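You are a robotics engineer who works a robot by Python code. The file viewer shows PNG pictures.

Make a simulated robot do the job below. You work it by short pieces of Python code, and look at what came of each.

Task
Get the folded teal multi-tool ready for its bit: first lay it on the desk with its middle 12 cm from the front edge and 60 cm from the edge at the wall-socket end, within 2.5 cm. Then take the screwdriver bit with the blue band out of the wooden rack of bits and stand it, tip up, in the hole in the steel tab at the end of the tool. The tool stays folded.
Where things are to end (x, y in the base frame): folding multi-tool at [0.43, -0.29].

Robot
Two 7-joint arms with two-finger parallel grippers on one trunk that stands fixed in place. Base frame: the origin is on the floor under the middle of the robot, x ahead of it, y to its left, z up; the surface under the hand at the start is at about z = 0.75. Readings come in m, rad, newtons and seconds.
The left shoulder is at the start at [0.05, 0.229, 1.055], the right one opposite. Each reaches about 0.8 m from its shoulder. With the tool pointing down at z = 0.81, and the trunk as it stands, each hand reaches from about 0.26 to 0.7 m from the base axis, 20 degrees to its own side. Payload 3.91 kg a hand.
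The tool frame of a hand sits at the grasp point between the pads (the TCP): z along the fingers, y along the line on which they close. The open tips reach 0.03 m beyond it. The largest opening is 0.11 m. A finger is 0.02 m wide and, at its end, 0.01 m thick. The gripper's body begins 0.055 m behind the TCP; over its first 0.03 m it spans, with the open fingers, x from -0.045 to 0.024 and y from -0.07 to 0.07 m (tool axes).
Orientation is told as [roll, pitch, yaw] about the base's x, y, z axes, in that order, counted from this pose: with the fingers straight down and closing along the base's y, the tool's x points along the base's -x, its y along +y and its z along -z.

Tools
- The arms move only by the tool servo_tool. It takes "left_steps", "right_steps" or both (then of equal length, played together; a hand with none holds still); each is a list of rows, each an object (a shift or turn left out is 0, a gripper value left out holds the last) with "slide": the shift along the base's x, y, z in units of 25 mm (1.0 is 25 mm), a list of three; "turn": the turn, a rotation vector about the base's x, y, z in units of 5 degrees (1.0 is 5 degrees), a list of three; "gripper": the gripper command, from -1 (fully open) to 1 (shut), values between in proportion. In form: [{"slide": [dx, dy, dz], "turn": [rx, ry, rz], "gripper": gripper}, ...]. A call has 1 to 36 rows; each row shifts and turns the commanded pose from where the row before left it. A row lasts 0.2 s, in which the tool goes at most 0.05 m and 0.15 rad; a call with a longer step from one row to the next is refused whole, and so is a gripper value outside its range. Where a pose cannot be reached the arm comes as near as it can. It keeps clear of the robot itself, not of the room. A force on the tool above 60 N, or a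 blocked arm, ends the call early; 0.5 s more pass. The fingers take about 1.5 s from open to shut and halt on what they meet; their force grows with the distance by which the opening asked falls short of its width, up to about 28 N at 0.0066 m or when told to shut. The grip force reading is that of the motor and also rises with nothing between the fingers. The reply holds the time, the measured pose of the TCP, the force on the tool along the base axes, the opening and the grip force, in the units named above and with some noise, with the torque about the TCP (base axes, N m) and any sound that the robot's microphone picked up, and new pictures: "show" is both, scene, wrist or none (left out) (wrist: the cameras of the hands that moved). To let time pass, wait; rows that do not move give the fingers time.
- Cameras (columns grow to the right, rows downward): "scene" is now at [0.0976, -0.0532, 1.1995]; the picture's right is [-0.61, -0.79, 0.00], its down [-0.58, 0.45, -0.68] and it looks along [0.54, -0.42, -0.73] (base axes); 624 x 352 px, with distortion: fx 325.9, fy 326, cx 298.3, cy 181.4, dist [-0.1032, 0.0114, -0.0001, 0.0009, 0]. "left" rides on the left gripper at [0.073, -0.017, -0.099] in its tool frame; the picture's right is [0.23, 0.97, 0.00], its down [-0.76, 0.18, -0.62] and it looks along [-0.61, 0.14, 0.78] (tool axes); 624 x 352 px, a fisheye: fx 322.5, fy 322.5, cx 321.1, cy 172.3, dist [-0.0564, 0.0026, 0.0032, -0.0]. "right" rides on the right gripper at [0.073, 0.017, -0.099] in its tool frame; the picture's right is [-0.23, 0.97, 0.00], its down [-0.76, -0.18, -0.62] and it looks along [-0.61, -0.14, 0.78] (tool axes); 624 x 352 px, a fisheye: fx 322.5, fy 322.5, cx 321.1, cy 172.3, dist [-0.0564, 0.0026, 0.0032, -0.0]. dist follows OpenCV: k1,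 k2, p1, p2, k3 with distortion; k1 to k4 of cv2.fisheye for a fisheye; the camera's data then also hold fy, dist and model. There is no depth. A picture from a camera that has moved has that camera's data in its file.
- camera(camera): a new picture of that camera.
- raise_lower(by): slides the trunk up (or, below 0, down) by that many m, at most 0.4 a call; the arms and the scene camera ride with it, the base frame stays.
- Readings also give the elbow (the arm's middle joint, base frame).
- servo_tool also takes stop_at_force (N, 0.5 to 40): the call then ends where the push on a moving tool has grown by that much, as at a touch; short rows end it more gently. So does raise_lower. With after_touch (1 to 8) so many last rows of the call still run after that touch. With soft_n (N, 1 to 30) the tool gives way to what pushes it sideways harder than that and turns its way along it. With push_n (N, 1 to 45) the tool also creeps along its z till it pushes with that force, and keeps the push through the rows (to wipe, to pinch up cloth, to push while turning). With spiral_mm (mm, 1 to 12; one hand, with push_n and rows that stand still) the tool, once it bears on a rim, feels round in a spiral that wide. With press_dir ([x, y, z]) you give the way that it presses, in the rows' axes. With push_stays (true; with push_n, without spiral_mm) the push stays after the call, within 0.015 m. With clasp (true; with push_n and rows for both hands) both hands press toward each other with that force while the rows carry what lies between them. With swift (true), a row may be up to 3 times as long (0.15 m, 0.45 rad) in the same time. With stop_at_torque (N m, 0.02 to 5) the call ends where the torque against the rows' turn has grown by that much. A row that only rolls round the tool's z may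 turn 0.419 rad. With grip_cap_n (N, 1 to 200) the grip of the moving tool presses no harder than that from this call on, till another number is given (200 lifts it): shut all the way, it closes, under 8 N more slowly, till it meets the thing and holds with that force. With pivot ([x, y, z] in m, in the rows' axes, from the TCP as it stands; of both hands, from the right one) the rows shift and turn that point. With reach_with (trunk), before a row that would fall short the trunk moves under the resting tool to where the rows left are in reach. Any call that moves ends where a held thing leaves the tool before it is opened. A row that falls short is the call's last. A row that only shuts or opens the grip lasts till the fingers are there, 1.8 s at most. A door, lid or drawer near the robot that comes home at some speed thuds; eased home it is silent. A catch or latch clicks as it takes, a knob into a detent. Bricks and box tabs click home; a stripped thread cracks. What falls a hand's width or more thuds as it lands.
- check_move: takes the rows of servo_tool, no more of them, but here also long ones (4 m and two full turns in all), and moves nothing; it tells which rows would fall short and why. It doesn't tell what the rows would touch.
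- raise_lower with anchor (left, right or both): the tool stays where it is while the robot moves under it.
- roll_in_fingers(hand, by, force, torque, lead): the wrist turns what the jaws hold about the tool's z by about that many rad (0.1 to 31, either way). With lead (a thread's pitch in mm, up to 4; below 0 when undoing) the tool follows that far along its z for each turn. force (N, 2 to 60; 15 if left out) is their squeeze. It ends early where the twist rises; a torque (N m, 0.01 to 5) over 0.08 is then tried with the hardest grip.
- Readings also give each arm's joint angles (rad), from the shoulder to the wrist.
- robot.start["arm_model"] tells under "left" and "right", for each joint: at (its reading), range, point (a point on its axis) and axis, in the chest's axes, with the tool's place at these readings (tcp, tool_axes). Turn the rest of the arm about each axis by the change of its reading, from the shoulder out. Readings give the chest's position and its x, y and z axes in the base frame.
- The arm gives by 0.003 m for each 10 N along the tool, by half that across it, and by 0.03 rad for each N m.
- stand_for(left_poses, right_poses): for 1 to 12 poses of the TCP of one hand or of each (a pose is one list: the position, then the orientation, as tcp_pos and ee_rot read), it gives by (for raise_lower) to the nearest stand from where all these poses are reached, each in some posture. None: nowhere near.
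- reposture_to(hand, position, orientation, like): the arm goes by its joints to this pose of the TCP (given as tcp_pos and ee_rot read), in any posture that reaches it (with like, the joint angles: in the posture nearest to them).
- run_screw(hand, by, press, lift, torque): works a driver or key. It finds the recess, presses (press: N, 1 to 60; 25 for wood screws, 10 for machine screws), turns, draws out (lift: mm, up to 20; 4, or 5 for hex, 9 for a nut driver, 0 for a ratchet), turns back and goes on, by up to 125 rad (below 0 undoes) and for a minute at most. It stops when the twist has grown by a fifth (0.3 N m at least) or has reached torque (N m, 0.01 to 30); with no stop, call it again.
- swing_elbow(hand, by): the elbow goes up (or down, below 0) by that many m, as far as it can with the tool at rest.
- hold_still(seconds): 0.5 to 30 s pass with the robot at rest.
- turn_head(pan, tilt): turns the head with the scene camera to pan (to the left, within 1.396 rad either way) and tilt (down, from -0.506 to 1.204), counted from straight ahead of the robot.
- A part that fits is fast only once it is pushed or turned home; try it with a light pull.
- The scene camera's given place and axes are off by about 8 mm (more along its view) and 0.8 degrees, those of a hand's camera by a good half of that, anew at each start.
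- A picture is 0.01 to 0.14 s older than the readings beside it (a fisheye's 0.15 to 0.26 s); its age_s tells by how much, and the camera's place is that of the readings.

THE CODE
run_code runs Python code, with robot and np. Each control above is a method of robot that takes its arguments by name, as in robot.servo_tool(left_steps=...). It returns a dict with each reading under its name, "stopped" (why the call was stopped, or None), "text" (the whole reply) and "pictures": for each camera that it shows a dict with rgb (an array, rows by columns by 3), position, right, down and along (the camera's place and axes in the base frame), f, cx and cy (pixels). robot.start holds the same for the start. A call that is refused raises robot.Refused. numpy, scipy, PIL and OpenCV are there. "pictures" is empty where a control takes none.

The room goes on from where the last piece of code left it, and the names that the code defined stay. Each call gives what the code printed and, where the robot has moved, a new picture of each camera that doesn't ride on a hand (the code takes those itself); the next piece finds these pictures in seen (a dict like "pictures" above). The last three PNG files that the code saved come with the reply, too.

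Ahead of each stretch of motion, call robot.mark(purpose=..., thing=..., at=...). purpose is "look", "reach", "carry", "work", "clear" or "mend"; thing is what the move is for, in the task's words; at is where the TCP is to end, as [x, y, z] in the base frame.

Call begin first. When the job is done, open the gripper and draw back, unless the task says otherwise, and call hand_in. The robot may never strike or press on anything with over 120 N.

Request:
begin()

```text
The code runs in /workdir/runs/start0.
time: 0.0
left_tcp_pos: [0.4797, -0.0301, 1.0742]
left_ee_rot: [-0.001, 0.001, 0.001]
left_force: [-0.4, 0.1, 0.5]
left_moment: [-0.04, 0.01, -0.03]
left_gripper_width: 0.1098
left_grasp_force: 0.0
left_joint angles: [1.883, 0.014, -1.325, 1.079, -1.4, 1.932, -2.005]
left_elbow: [0.3456, 0.2119, 1.1561]
right_tcp_pos: [0.3314, -0.4491, 1.0294]
right_ee_rot: [-0.002, -0.002, 0.001]
right_force: [0.2, 0.7, 0.5]
right_moment: [0.01, 0.0, -0.04]
right_gripper_width: 0.1096
right_grasp_force: 0.0
right_joint angles: [0.063, 1.714, 0.374, 1.88, 1.857, -1.936, 0.384]
right_elbow: [0.0653, -0.5332, 1.1044]
trunk travel left (down, up): [-0.275, 0.228]
chest position: [-0.0007, 0.0001, 1.0538]
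chest axes: [[1.0, 0.0002, 0.0], [-0.0002, 1.0, 0.0], [0.0, 0.0, 1.0]]
head pan, tilt: [-0.661, 0.826]
at 0 s; pictures: scene
```

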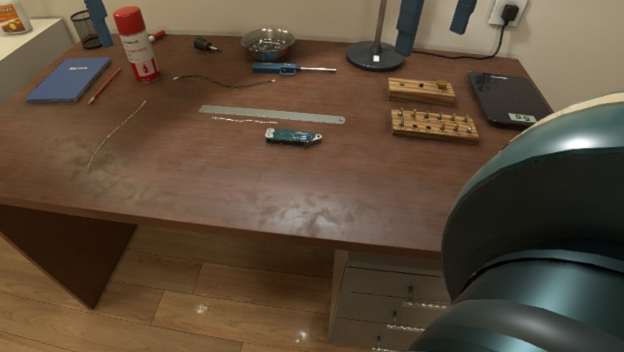

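```python
import numpy as np, cv2
from PIL import Image
print(robot.start.keys())
for k,v in robot.start.items():
    if k not in ('pictures','text'): print(k, v)
for k,p in robot.start['pictures'].items():
    print(k, {a:b for a,b in p.items() if a!='rgb'})
def save(p,name,s=2,crop=None):
    im=p['rgb'] if isinstance(p,dict) else p
    if crop: im=im[crop[1]:crop[3],crop[0]:crop[2]]
    im=cv2.resize(im,None,fx=s,fy=s,interpolation=cv2.INTER_CUBIC)
    Image.fromarray(im).save(name)
sc=robot.camera(camera='scene')
print(sc.keys())
l=robot.camera(camera='left'); r=robot.camera(camera='right')
save(sc['pictures']['scene'],'scene.png',2.5)
save(l['pictures']['left'],'l.png',2)
save(r['pictures']['right'],'r.png',2)
for q,n in ((l,'left'),(r,'right')):
    print({a:b for a,b in q['pictures'][n].items() if a!='rgb'})
```

```text
dict_keys(['stopped', 'text', 'time', 'left_tcp_pos', 'left_ee_rot', 'left_force', 'left_moment', 'left_gripper_width', 'left_grasp_force', 'left_joint angles', 'left_elbow', 'right_tcp_pos', 'right_ee_rot', 'right_force', 'right_moment', 'right_gripper_width', 'right_grasp_force', 'right_joint angles', 'right_elbow', 'trunk travel left (down, up)', 'chest position', 'chest axes', 'head pan, tilt', 'pictures', 'arm_model'])
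stopped None
time 0.0
left_tcp_pos [0.4797, -0.0301, 1.0742]
left_ee_rot [-0.001, 0.001, 0.001]
left_force [-0.4, 0.1, 0.5]
left_moment [-0.04, 0.01, -0.03]
left_gripper_width 0.1098
left_grasp_force 0.0
left_joint angles [1.883, 0.014, -1.325, 1.079, -1.4, 1.932, -2.005]
left_elbow [0.3456, 0.2119, 1.1561]
right_tcp_pos [0.3314, -0.4491, 1.0294]
right_ee_rot [-0.002, -0.002, 0.001]
right_force [0.2, 0.7, 0.5]
right_moment [0.01, 0.0, -0.04]
right_gripper_width 0.1096
right_grasp_force 0.0
right_joint angles [0.063, 1.714, 0.374, 1.88, 1.857, -1.936, 0.384]
right_elbow [0.0653, -0.5332, 1.1044]
trunk travel left (down, up) [-0.275, 0.228]
chest position [-0.0007, 0.0001, 1.0538]
chest axes [[1.0, 0.0002, 0.0], [-0.0002, 1.0, 0.0], [0.0, 0.0, 1.0]]
head pan, tilt [-0.661, 0.826]
arm_model {'left': {'at': [1.88234, 0.01396, -1.32401, 1.07914, -1.40028, 1.93208, -2.00538], 'range': [[-1.15192, 2.96706], [-0.40143, 2.56563], [-2.56563, 2.56563], [0.03491, 2.51327], [-2.86234, 2.86234], [-2.00713, 2.00713], [-3.00197, 3.00197]], 'point': [[0.05, 0.1646, 0.0], [0.05, 0.229, 0.0], [0.1385, 0.2303, 0.0285], [0.3438, 0.2139, 0.0998], [0.399, 0.1419, 0.1368], [0.4795, -0.0311, 0.2089], [0.4795, -0.0311, 0.1539]], 'axis': [[0.0, -1.0, 0.0], [-0.3065, 0.0, 0.9519], [-0.9518, -0.0139, -0.3065], [0.3005, -0.2443, -0.922], [-0.3945, 0.8482, -0.3534], [0.9067, 0.4217, -0.0002], [0.0002, 0.0, 1.0]], 'slides': [False, False, False, False, False, False, False], 'tcp': [0.4795, -0.0311, 0.0189], 'tool_axes': [[-1.0, -0.0007, 0.0002], [-0.0007, 1.0, 0.0], [-0.0002, 0.0, -1.0]]}, 'right': {'at': [0.06283, 1.71461, 0.3742, 1.87885, 1.85633, -1.93505, 0.38362], 'range': [[-1.15192, 2.96706], [-0.40143, 2.56563], [-2.56563, 2.56563], [0.03491, 2.51327], [-2.86234, 2.86234], [-2.00713, 2.00713],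 [-3.00197, 3.00197]], 'point': [[0.05, -0.1646, 0.0], [0.05, -0.229, 0.0], [0.0492, -0.321, 0.0133], [0.0653, -0.5347, 0.0528], [0.1538, -0.5197, 0.0922], [0.3306, -0.4483, 0.1649], [0.3306, -0.4483, 0.1099]], 'axis': [[0.0, -1.0, 0.0], [-0.998, 0.0, -0.0628], [-0.009, -0.9897, 0.1431], [-0.4226, 0.1335, 0.8964], [0.8663, 0.3501, 0.3563], [0.3745, -0.9272, 0.0004], [0.0002, -0.0004, -1.0]], 'slides': [False, False, False, False, False, False, False], 'tcp': [0.3306, -0.4483, -0.0251], 'tool_axes': [[-1.0, -0.0002, -0.0002], [-0.0002, 1.0, -0.0004], [0.0002, -0.0004, -1.0]]}}
scene {'position': array([ 0.0976, -0.0532,  1.1995]), 'right': array([-0.6143, -0.7891,  0.    ]), 'down': array([-0.5797,  0.4513, -0.6785]), 'along': array([ 0.5354, -0.4168, -0.7346]), 'f': 325.9, 'cx': 298.3, 'cy': 181.4, 'fy': 326.0, 'dist': array([-1.032e-01,  1.140e-02, -1.000e-04,  9.000e-04,  0.000e+00]), 'model': 'radial', 'age_s': 0.037}
right {'position': array([ 0.2578, -0.4312,  1.1278]), 'right': array([ 2.276e-01,  9.737e-01, -6.000e-04]), 'down': array([ 0.7611, -0.1776,  0.6239]), 'along': array([ 0.6074, -0.1425, -0.7815]), 'f': 322.5, 'cx': 321.1, 'cy': 172.3, 'fy': 322.5, 'dist': array([-0.0564,  0.0026,  0.0032, -0.    ]), 'model': 'fisheye', 'age_s': 0.23}
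left {'position': array([ 0.4068, -0.0491,  1.1733]), 'right': array([-0.2282,  0.9736, -0.0015]), 'down': array([0.7614, 0.1794, 0.6229]), 'along': array([ 0.6068,  0.141 , -0.7823]), 'f': 322.5, 'cx': 321.1, 'cy': 172.3, 'fy': 322.5, 'dist': array([-0.0564,  0.0026,  0.0032, -0.    ]), 'model': 'fisheye', 'age_s': 0.182}
dict_keys(['stopped', 'text', 'taken', 'pictures'])
{'position': array([ 0.4068, -0.0491,  1.1733]), 'right': array([-0.2282,  0.9736, -0.0015]), 'down': array([0.7614, 0.1794, 0.6229]), 'along': array([ 0.6068,  0.141 , -0.7823]), 'f': 322.5, 'cx': 321.1, 'cy': 172.3, 'fy': 322.5, 'dist': array([-0.0564,  0.0026,  0.0032, -0.    ]), 'model': 'fisheye', 'age_s': 0.182}
{'position': array([ 0.2578, -0.4312,  1.1278]), 'right': array([ 2.276e-01,  9.737e-01, -6.000e-04]), 'down': array([ 0.7611, -0.1776,  0.6239]), 'along': array([ 0.6074, -0.1425, -0.7815]), 'f': 322.5, 'cx': 321.1, 'cy': 172.3, 'fy': 322.5, 'dist': array([-0.0564,  0.0026,  0.0032, -0.    ]), 'model': 'fisheye', 'age_s': 0.23}
at 0 s; pictures: scene.png, l.png, r.png
```

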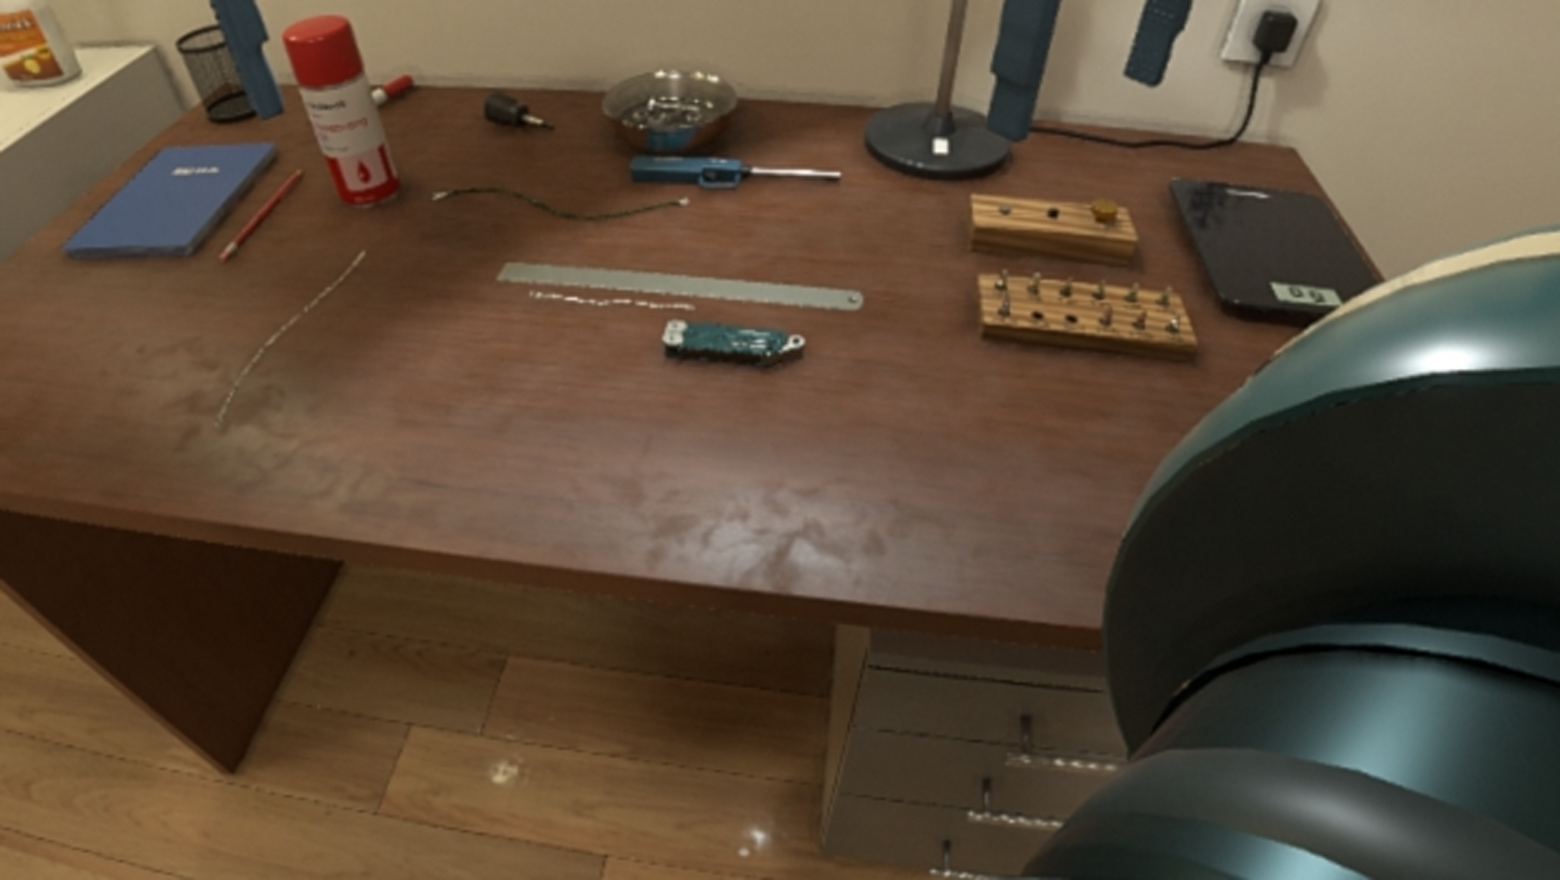

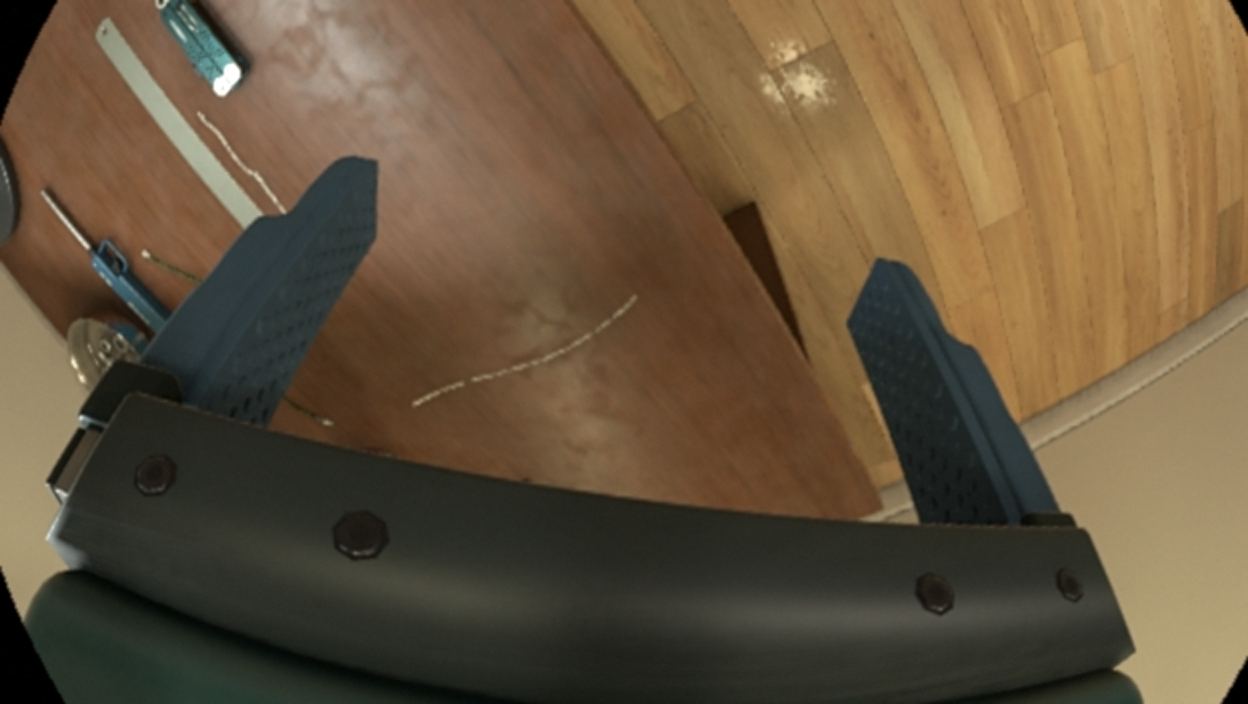

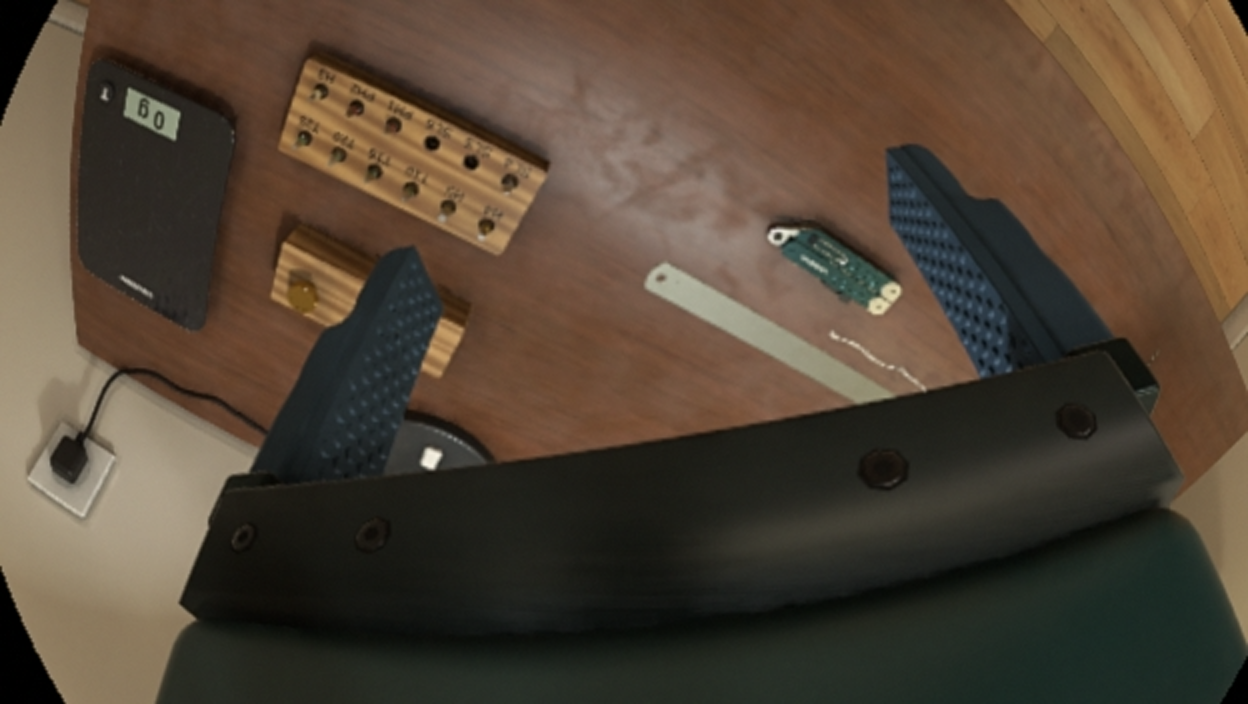

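```python
def ray(p,u,v):
    K=np.array([[p['f'],0,p['cx']],[0,p.get('fy',p['f']),p['cy']],[0,0,1.]])
    pt=np.array([[[u,v]]],float)
    if p['model']=='fisheye':
        n=cv2.fisheye.undistortPoints(pt,K,np.array(p['dist'],float).reshape(4,1))[0,0]
    else:
        n=cv2.undistortPointsIter(pt,K,np.array(p['dist'],float),None,None,(3,100,1e-9))[0,0]
    d=p['along']+n[0]*p['right']+n[1]*p['down']
    return np.array(p['position']), d/np.linalg.norm(d)
def onz(p,u,v,z):
    o,d=ray(p,u,v); return o+d*(z-o[2])/d[2]
def proj(p,P):
    P=np.atleast_2d(P)-p['position']
    c=np.stack([P@p['right'],P@p['down'],P@p['along']],1)
    K=np.array([[p['f'],0,p['cx']],[0,p.get('fy',p['f']),p['cy']],[0,0,1.]])
    if p['model']=='fisheye':
        r=np.hypot(c[:,0],c[:,1]); th=np.arctan2(r,c[:,2]); k=p['dist']
        td=th*(1+k[0]*th**2+k[1]*th**4+k[2]*th**6+k[3]*th**8)
        s=td/np.maximum(r,1e-12)
        return np.stack([K[0,0]*s*c[:,0]+K[0,2],K[1,1]*s*c[:,1]+K[1,2]],1)
    return cv2.projectPoints(c,np.zeros(3),np.zeros(3),K,np.array(p['dist'],float))[0][:,0]
def tri(obs):
    A=np.zeros((3,3));b=np.zeros(3);R=[]
    for p,u,v in obs:
        o,d=ray(p,u,v);M=np.eye(3)-np.outer(d,d);A+=M;b+=M@o;R.append((o,M))
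    X=np.linalg.solve(A,b)
    return X,[np.linalg.norm(M@(X-o)) for o,M in R]
def avg(cam,n=8):
    ps=[robot.camera(camera=cam)['pictures'][cam] for i in range(n)]
    p=dict(ps[-1]); p['rgbf']=np.mean([q['rgb'].astype(float) for q in ps],0); p['rgb']=p['rgbf'].round().astype(np.uint8)
    for k in ('position','right','down','along'): p[k]=np.mean([q[k] for q in ps],0)
    return p
def crop(p,name,box,s=8,grid=10,gain=1.0,pts=None):
    x0,y0,x1,y1=box
    im=np.clip(p['rgb'][y0:y1,x0:x1].astype(float)*gain,0,255).astype(np.uint8)
    im=cv2.resize(im,None,fx=s,fy=s,interpolation=cv2.INTER_CUBIC).copy()
    if grid:
        for x in range((x0//grid+1)*grid,x1,grid):
            X=int((x-x0+.5)*s); cv2.line(im,(X,0),(X,8),(255,255,0),1); cv2.putText(im,str(x),(X-12,22),0,.4,(255,255,0),1)
        for y in range((y0//grid+1)*grid,y1,grid):
            Y=int((y-y0+.5)*s); cv2.line(im,(0,Y),(8,Y),(255,255,0),1); cv2.putText(im,str(y),(10,Y+4),0,.4,(255,255,0),1)
    if pts is not None:
        for u,v in pts: cv2.circle(im,(int((u-x0+.5)*s),int((v-y0+.5)*s)),2,(255,0,255),-1)
    Image.fromarray(im).save(name)
S0=avg('scene');R0=avg('right');L0=avg('left')
crop(S0,'a.png',(380,70,490,150),10,gain=1.3)
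crop(R0,'b.png',(130,15,285,135),8,gain=1.3)
crop(R0,'c.png',(370,95,465,170),10,gain=1.3)
```

```text
at 0 s; pictures: a.png, b.png, c.png
```

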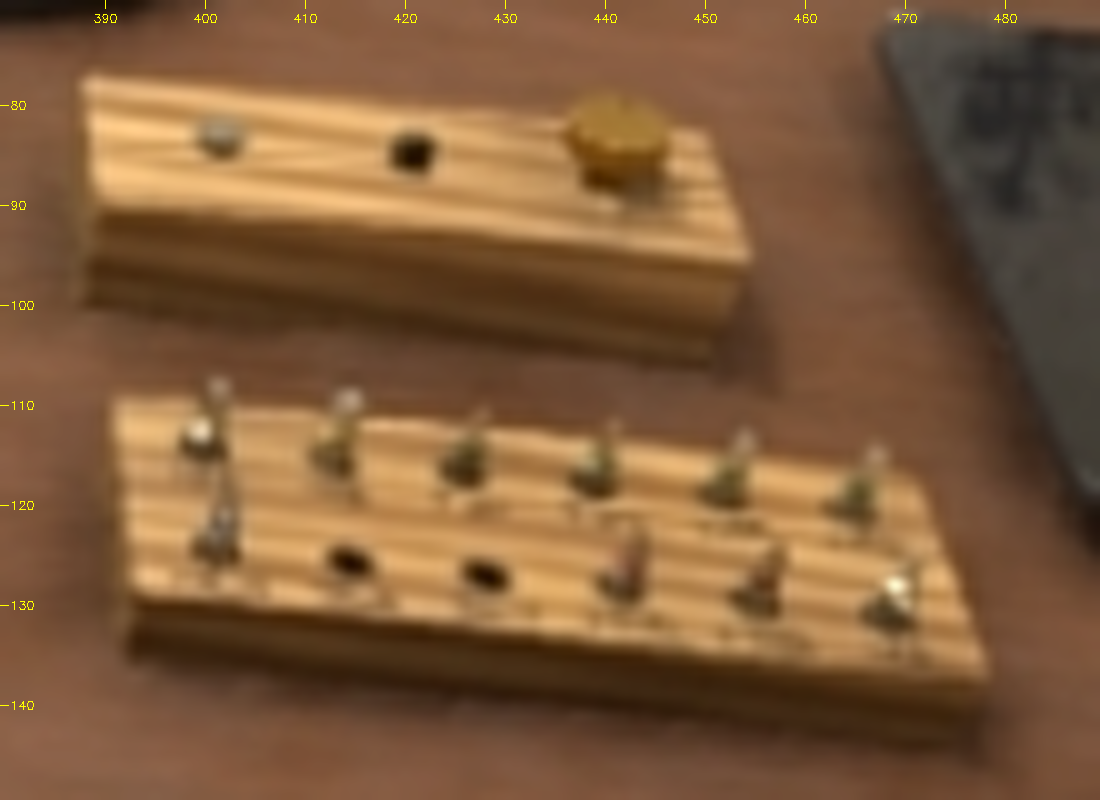

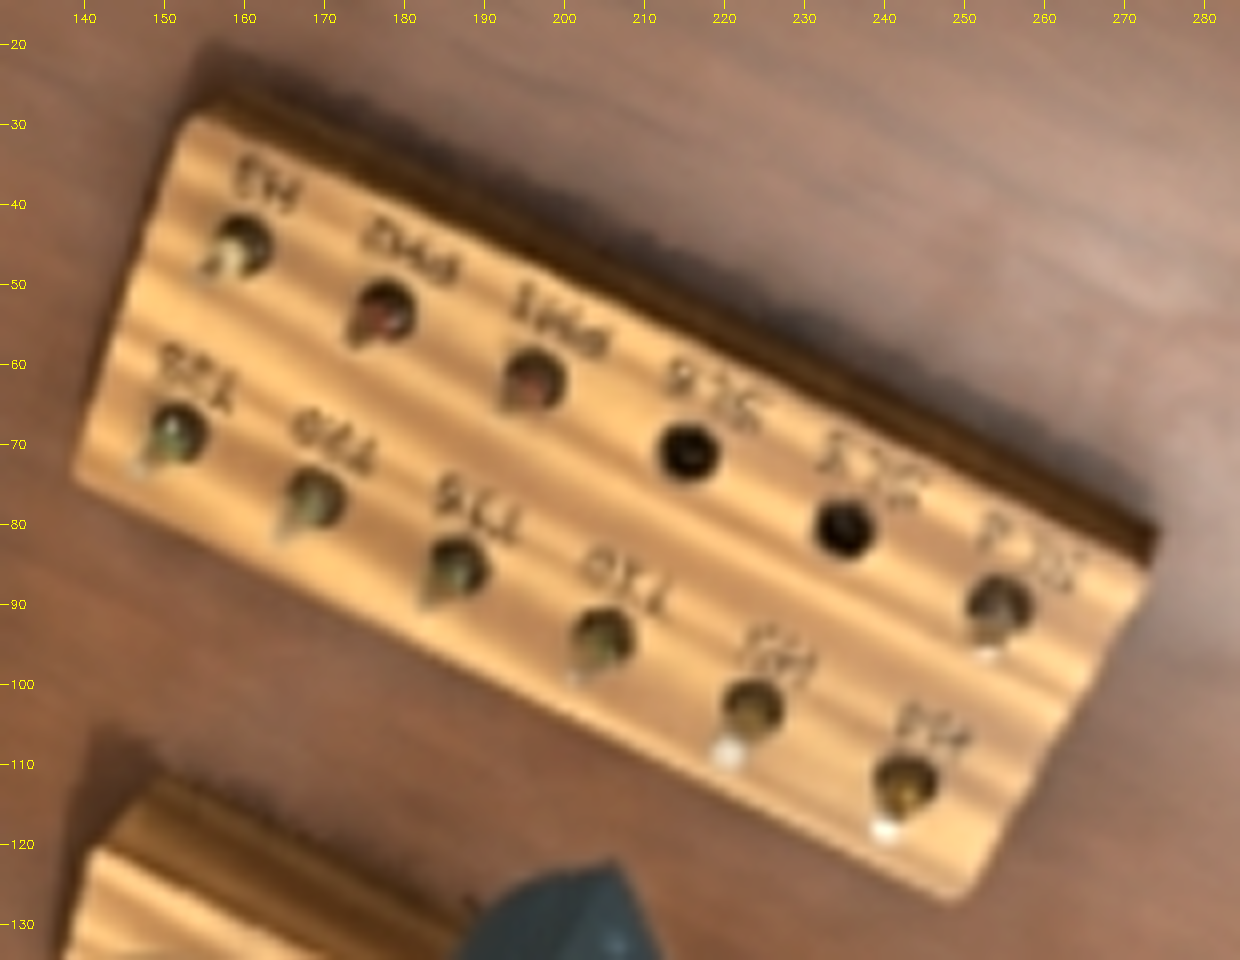

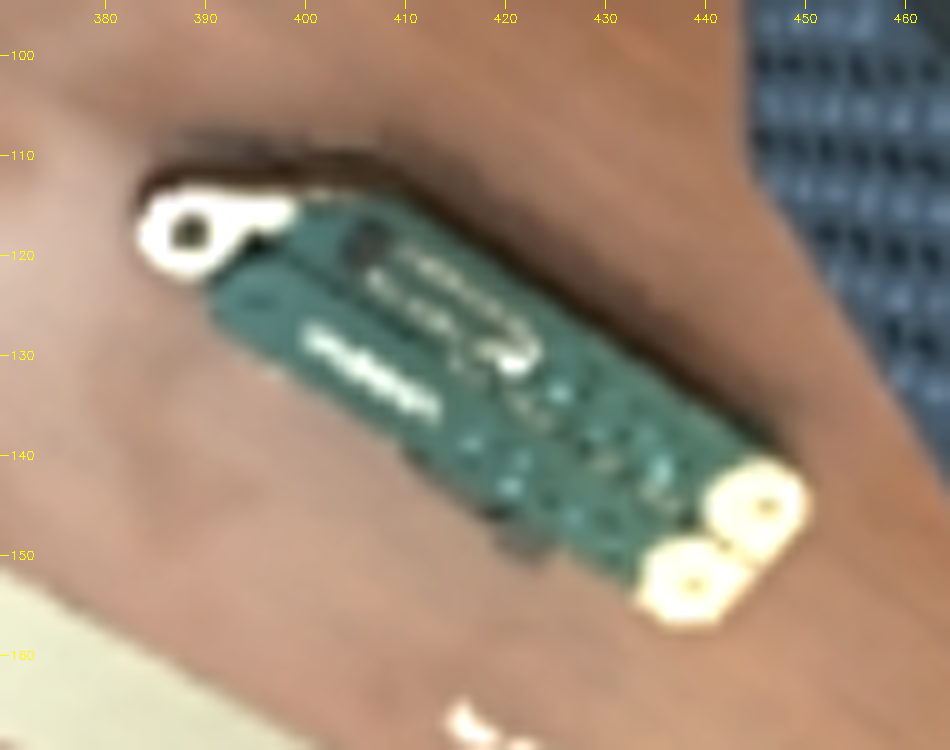

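```python
crop(S0,'a.png',(255,115,335,160),12,gain=1.3)
crop(L0,'b.png',(65,0,135,60),12,gain=1.2)
print('empty holes')
print(tri([(S0,414.4,125.7),(R0,235,80.6)]))
print(tri([(S0,428,127.2),(R0,215.5,71.2)]))
print('SL4 base',tri([(S0,401,124.3),(R0,254.5,90.3)]))
print('rack corners',tri([(S0,391,109.3),(R0,249,128)]),tri([(S0,478.5,137),(R0,153,28.5)]),tri([(S0,392.5,129),(R0,273.5,85.5)]))
print('ruler hole',tri([(S0,853/2.5-.3,298/2.5-.3),(R0,660/2-.25,278/2-.25)]),tri([(S0,853/2.5-.3,298/2.5-.3),(R0,660/2-.25,278/2-.25),(L0,104/2,31/2)]))
for z in (0.75,):
  for nm,(u,v) in dict(f1=(0,493/2.5),f2=(600/2.5,568/2.5),f3=(1100/2.5,627/2.5),r1=(1295/2.5,148/2.5),r2=(1378/2.5,280/2.5)).items(): print(nm,onz(S0,u,v,z))
  for nm,(u,v) in dict(r1=(78/2,342/2),r2=(90/2,20/2),f1=(1005/2,5/2),f2=(1230/2,355/2)).items(): print('R',nm,onz(R0,u,v,z))
```

```text
empty holes
(array([ 0.36211805, -0.55279935,  0.8047375 ]), [np.float64(0.00028544914108693956), np.float64(0.00028544914108692346)])
(array([ 0.34344106, -0.57090542,  0.80481244]), [np.float64(0.0009064102352210271), np.float64(0.0009064102352211547)])
SL4 base (array([ 0.38082781, -0.53517882,  0.80417906]), [np.float64(0.001296276156679106), np.float64(0.001296276156679116)])
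rack corners (array([ 0.42591563, -0.55742364,  0.80518159]), [np.float64(0.0019027383400638405), np.float64(0.0019027383400637725)]) (array([ 0.26551   , -0.62715752,  0.80380767]), [np.float64(0.0040555924911012215), np.float64(0.0040555924911014184)]) (array([ 0.38287049, -0.51346306,  0.80082284]), [np.float64(0.001998278343498663), np.float64(0.0019982783434986835)])
ruler hole (array([ 0.48022454, -0.46962481,  0.78448434]), [np.float64(0.005213887443778102), np.float64(0.005213887443778031)]) (array([ 0.49412817, -0.47589788,  0.77149864]), [np.float64(0.005644645663024761), np.float64(0.010265935173017004), np.float64(0.007379815343251751)])
f1 [0.75455082 0.18423318 0.75      ]
f2 [ 0.40288964 -0.16741459  0.75      ]
f3 [ 0.16658409 -0.39426589  0.75      ]
r1 [ 0.41365372 -1.18364566  0.75      ]
r2 [ 0.21882571 -0.96632535  0.75      ]
R r1 [ 0.4058167  -1.10817678  0.75      ]
R r2 [ 0.14197089 -0.8425422   0.75      ]
R f1 [ 0.33365587 -0.21104347  0.75      ]
R f2 [0.72544199 0.17634219 0.75      ]
at 0 s; pictures: a.png, b.png
```

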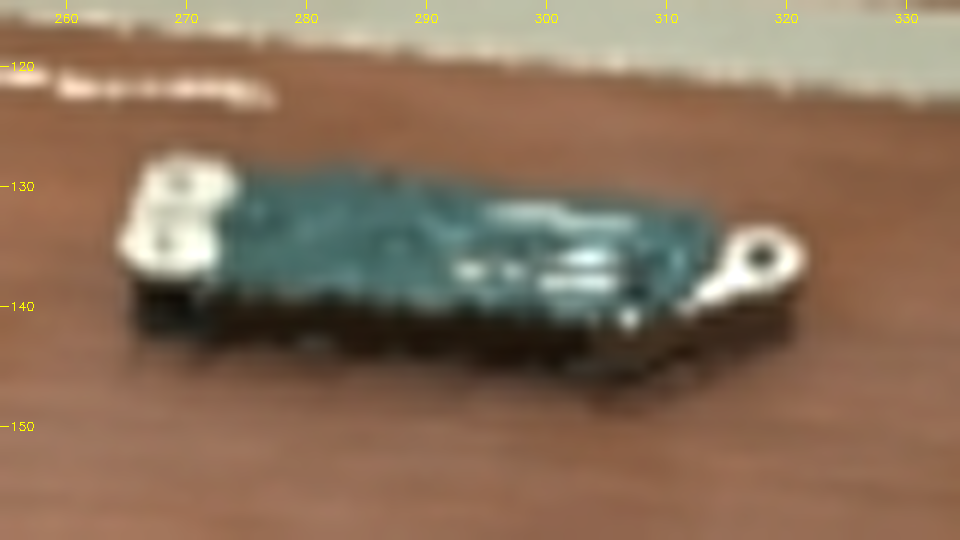

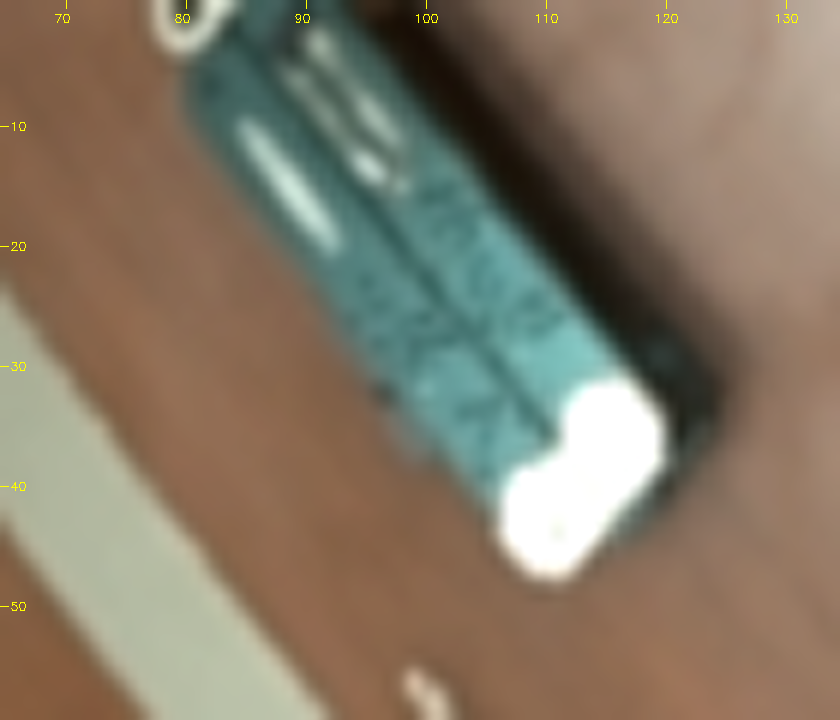

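```python
from scipy.optimize import least_squares
from scipy.spatial.transform import Rotation as Rot
def s_(u,v): return (u/2.5-.3,v/2.5-.3)
def h_(u,v): return (u/2-.25,v/2-.25)
pts={
'hole':{'S':(318,135.8),'R':(388.5,117.7),'L':(79.7,0.3)},
'p1':{'S':(269.5,129.8),'R':(438.8,152.8),'L':(110.8,43.5)},
'p2':{'S':(268.3,134.8),'R':(446,145),'L':(115.5,36)},
'ruler':{'S':s_(853,298),'R':h_(660,278),'L':h_(104,31)},
'str1':{'S':s_(362,255),'L':h_(415,403)},
'str2':{'S':s_(217,428),'L':h_(636,298)},
'cord1':{'S':s_(436,197),'L':h_(328,423)},
'cord2':{'S':s_(685,202),'L':h_(146,254)},
'wh':{'S':s_(692,307),'L':h_(201,114),'R':h_(831,333)},
'lighter':{'S':s_(839,176),'L':h_(46,191)},
'switch':{'S':s_(941,146),'R':h_(431,457)},
'corner':{'S':s_(1295,148),'R':h_(78,342)},
'e1':{'S':(414.4,125.7),'R':(235,80.6)},
'e2':{'S':(428,127.2),'R':(215.5,71.2)},
'sl4':{'S':(401,124.3),'R':(254.5,90.3)},
'h4':{'S':(399.7,113.8),'R':(242.7,112.3)},
't25':{'S':(465,119.8),'R':(151.7,68.5)},
'h3':{'S':(468.5,130.8),'R':(160,45.3)},
'knob':{'S':(441.2,81.8),'R':h_(302,297)},
}
cams={'S':S0,'R':R0,'L':L0}
def adj(p,x):
    q=dict(p);R=Rot.from_rotvec(x[3:6]).as_matrix()
    q['position']=p['position']+x[:3]
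    for k in('right','down','along'): q[k]=R@p[k]
    return q
names=list(pts);cn=list(cams)
X0=np.array([tri([(cams[c],*uv) for c,uv in pts[n].items()])[0] for n in names])
flat=['ruler','str1','str2','cord1','cord2','wh','corner']
def res(x):
    r=[];cs={}
    for i,c in enumerate(cn):
        d=x[6*i:6*i+6];cs[c]=adj(cams[c],d);k=1 if c=='S' else .55
        r+=list(d[:3]/(.006*k))+list(d[3:]/(np.radians(.6)*k))
    zt=x[18];X=x[19:].reshape(-1,3)
    for n,P in zip(names,X):
        for c,uv in pts[n].items(): r+=list((proj(cs[c],P)[0]-uv)/.6)
        if n in flat: r.append((P[2]-zt-.001)/.001)
    return np.array(r)
o=least_squares(res,np.r_[np.zeros(18),.77,X0.ravel()],loss='soft_l1')
print(o.cost,o.x[:18].reshape(3,6).round(4),'table',o.x[18])
for n,P in zip(names,o.x[19:].reshape(-1,3)): print(n,P.round(4))
C=np.linalg.inv(o.jac.T@o.jac);print('sd z',np.sqrt(C[18,18]))
Sa,Ra,La=[adj(cams[c],o.x[6*i:6*i+6]) for i,c in enumerate(cn)]
zt=o.x[18]
for nm,(u,v) in dict(f1=(0,493/2.5),f2=(600/2.5,568/2.5),f3=(1100/2.5,627/2.5),r1=(1295/2.5,148/2.5),r2=(1378/2.5,280/2.5)).items(): print(nm,onz(Sa,u,v,zt))
for nm,(u,v) in dict(r1=(78/2,342/2),r2=(90/2,20/2),f1=(1005/2,5/2),f2=(1230/2,355/2)).items(): print('R',nm,onz(Ra,u,v,zt))
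```

```text
9.125082485058932 [[ 0.0028 -0.0055 -0.0087  0.0051  0.0066  0.009 ]
 [ 0.001  -0.0014  0.0113 -0.0034 -0.0027 -0.0019]
 [-0.002   0.0038 -0.0019  0.0031  0.0014 -0.0037]] table 0.7616040230387375
hole [ 0.4747 -0.3941  0.7746]
p1 [ 0.5456 -0.3262  0.7766]
p2 [ 0.5329 -0.3153  0.778 ]
ruler [ 0.4979 -0.478   0.7628]
str1 [ 0.8347 -0.1605  0.7626]
str2 [0.6776 0.0127 0.7627]
cord1 [ 0.8898 -0.2579  0.7626]
cord2 [ 0.7188 -0.4534  0.7626]
wh [ 0.5738 -0.3606  0.7624]
lighter [ 0.6614 -0.6084  0.7636]
switch [ 0.6108 -0.7043  0.7903]
corner [ 0.4056 -1.1143  0.7625]
e1 [ 0.3758 -0.5701  0.7786]
e2 [ 0.3563 -0.5903  0.7779]
sl4 [ 0.3953 -0.5503  0.7791]
h4 [ 0.4203 -0.5754  0.7801]
t25 [ 0.3213 -0.6733  0.7815]
h3 [ 0.2968 -0.649   0.7794]
knob [ 0.4219 -0.7164  0.8081]
sd z 0.008063500897263588
f1 [0.71855802 0.17425436 0.76160402]
f2 [ 0.38839188 -0.162364    0.76160402]
f3 [ 0.16604391 -0.38004237  0.76160402]
r1 [ 0.40376091 -1.11471484  0.76160402]
r2 [ 0.21971966 -0.91693184  0.76160402]
R r1 [ 0.40745652 -1.11545739  0.76160402]
R r2 [ 0.14292878 -0.84584032  0.76160402]
R f1 [ 0.33592306 -0.21429455  0.76160402]
R f2 [0.72729805 0.17108919 0.76160402]
at 0 s; pictures: none, as the robot has not moved
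```

```python
R0m=np.diag([-1.,1,-1])
def Rtool(rpy): return Rot.from_euler('xyz',rpy).as_matrix()@R0m
last=robot.start
def rows_to(p0,rpy0,way,n,g0=None,g1=None,ease=True):
    # way: list of (pos,rpy); smooth path through the waypoints
    P=np.array([p0]+[w[0] for w in way],float)
    Rs=Rot.from_euler('xyz',[rpy0]+[w[1] for w in way])
    from scipy.spatial.transform import Slerp
    from scipy.interpolate import PchipInterpolator
    seg=np.linalg.norm(np.diff(P,axis=0),axis=1)+0.2*np.array([(Rs[i+1]*Rs[i].inv()).magnitude() for i in range(len(way))])+1e-6
    s=np.r_[0,np.cumsum(seg)]/seg.sum()
    t=np.linspace(0,1,n+1)
    if ease: t=0.35*t+0.65*(3*t**2-2*t**3)
    t=np.clip(t,0,s[-1])
    Q=PchipInterpolator(s,P)(t);RR=Slerp(s,Rs)(t)
    rows=[]
    for i in range(n):
        r={'slide':((Q[i+1]-Q[i])/.025).tolist(),'turn':((RR[i+1]*RR[i].inv()).as_rotvec()/np.radians(5)).tolist()}
        if g1 is not None: r['gripper']=float(g1 if g0 is None else g0+(g1-g0)*(i+1)/n)
        rows.append(r)
    return rows
def gw(w): return 1-2*w/0.11
def rep(o):
    global last
    last=o
    print('t',o['time'],'stopped',o['stopped'])
    for k in ('right_tcp_pos','right_ee_rot','right_force','right_moment','right_gripper_width','right_grasp_force','right_joint angles','right_elbow','chest position'): print(' ',k,o.get(k))
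for i in range(4): 
    q=robot.camera(camera='right');print(q['pictures']['right']['position'],q['pictures']['right']['along'])
print(q['text'],q['taken'])
yaw=np.radians(48.7)
p0=np.array(last['right_tcp_pos']);r0=last['right_ee_rot']
for way in ([([.507,-.357,.87],[0,0,yaw]),([.507,-.357,.79],[0,0,yaw]),([.43,-.29,.79],[0,0,yaw]),([.43,-.29,.86],[0,0,yaw]),([.395,-.55,.86],[0,0,yaw]),([.395,-.55,.81],[0,0,yaw])],
            [([.43,-.29,.86],[0,0,yaw]),([.395,-.55,.86],[0,0,-.785]),([.395,-.55,.81],[0,0,-.785]),([.40,-.33,.81],[0,0,-.785])]):
    print(robot.check_move(right_steps=rows_to(p0,r0,way,30))['text'])
```

```text
[ 0.2578 -0.4312  1.1278] [ 0.6074 -0.1425 -0.7815]
[ 0.2578 -0.4312  1.1278] [ 0.6074 -0.1425 -0.7815]
[ 0.2578 -0.4312  1.1278] [ 0.6074 -0.1425 -0.7815]
[ 0.2578 -0.4312  1.1278] [ 0.6074 -0.1425 -0.7815]
taken 
every row is in reach
every row is in reach
at 0 s; pictures: scene
```

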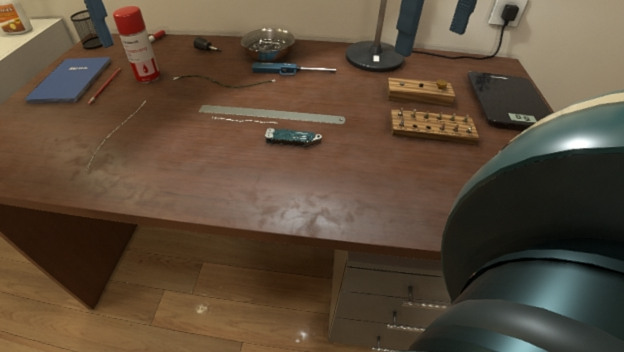

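```python
robot.mark(purpose='reach',thing='folded teal multi-tool',at=[.509,-.355,.79])
cmd_p=np.array([.3307,-.4483,1.0288]);cmd_r=np.zeros(3)
def go(way,n,g0=None,g1=None,ease=True,extra=None,**kw):
    global cmd_p,cmd_r
    rows=rows_to(cmd_p,cmd_r,way,n,g0,g1,ease)
    if extra: rows+=extra
    o=robot.servo_tool(right_steps=rows,**kw)
    cmd_p=np.array(way[-1][0],float);cmd_r=np.array(way[-1][1],float)
    rep(o);return o
o=go([([.509,-.355,.855],[0,0,yaw])],12,-1,gw(.062))
R1=avg('right');S1=avg('scene')
print(R1['position'],R1['right'],R1['along'])
save(R1,'r.png',2)
```

```text
t 2.9 stopped None
  right_tcp_pos [0.5086, -0.3522, 0.8557]
  right_ee_rot [0.003, -0.001, 0.849]
  right_force [-0.7, 0.7, 0.0]
  right_moment [0.02, 0.0, 0.02]
  right_gripper_width 0.062
  right_grasp_force 0.0
  right_joint angles [-1.007, 2.334, 0.644, 1.487, 2.037, -1.147, -0.452]
  right_elbow [0.2486, -0.4457, 1.1617]
  chest position [-0.0007, 0.0001, 1.0538]
[ 0.4476 -0.3973  0.9537] [-0.5806  0.8141  0.0054] [ 0.5052  0.3654 -0.7817]
at 3 s; pictures: scene, r.png
```

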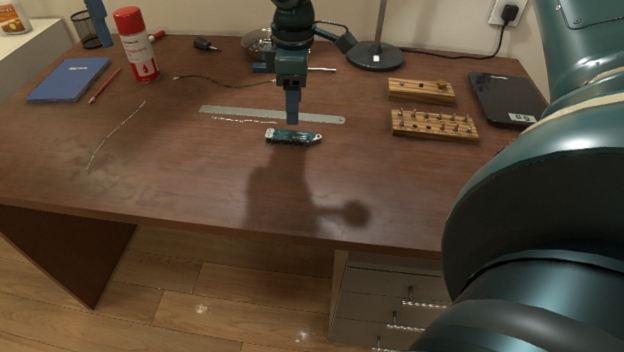

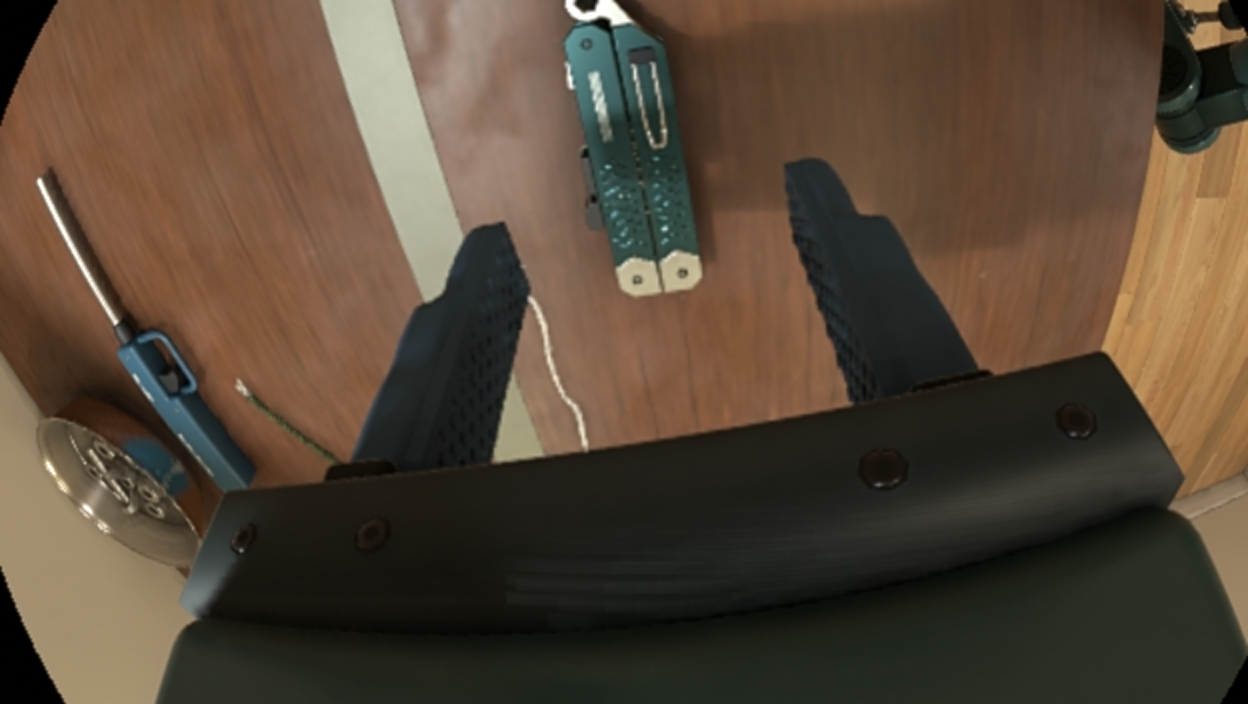

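```python
cr=np.array([-0.2277,0.9737,0]);ca=np.array([-0.6076,-0.1421,0.7814])
# camera axes in the tool frame, from the start pose
Rs=np.array(robot.start['arm_model']['right']['tool_axes']).T
Mc=Rs.T@np.stack([R0['right'],R0['down'],R0['along']],1)
tc=Rs.T@(R0['position']-(np.array(robot.start['arm_model']['right']['tcp'])+[0,0,1.0538]))
print(Mc.round(4),tc.round(4))
def tcp_of(p):
    R=np.stack([p['right'],p['down'],p['along']],1)@np.linalg.inv(Mc)
    U,_,Vt=np.linalg.svd(R);R=U@Vt
    return p['position']-R@tc,R
def rpy_of(R): return Rot.from_matrix(R@R0m).as_euler('xyz')
t,R=tcp_of(R1);print(t,rpy_of(R))
def fk(q,o):
    m=robot.start['arm_model']['right'];P=np.array(m['tcp']);R=np.array(m['tool_axes']).T
    for i in range(6,-1,-1):
        a=np.array(m['axis'][i]);a/=np.linalg.norm(a);Q=Rot.from_rotvec(a*(q[i]-m['at'][i])).as_matrix();c=np.array(m['point'][i])
        P=c+Q@(P-c);R=Q@R
    A=np.array(o['chest axes']).T
    return np.array(o['chest position'])+A@P,rpy_of(A@R)
print(fk(last['right_joint angles'],last))
crop(R1,'a.png',(270,0,370,80),11,gain=1.3)
crop(R1,'b.png',(275,70,375,155),11,gain=1.3)
crop(S1,'c.png',(250,80,335,160),11,gain=1.3)
```

```text
[[-2.278e-01 -7.612e-01 -6.072e-01]
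 [ 9.737e-01 -1.780e-01 -1.423e-01]
 [ 3.000e-04 -6.237e-01  7.817e-01]] [ 0.0728  0.0171 -0.0991]
[ 0.50815036 -0.35348774  0.85456776] [ 0.00554239 -0.00112955  0.84931874]
(array([ 0.50817171, -0.35295529,  0.8540253 ]), array([ 0.00455833, -0.00165946,  0.84765898]))
at 3 s; pictures: a.png, b.png, c.png
```

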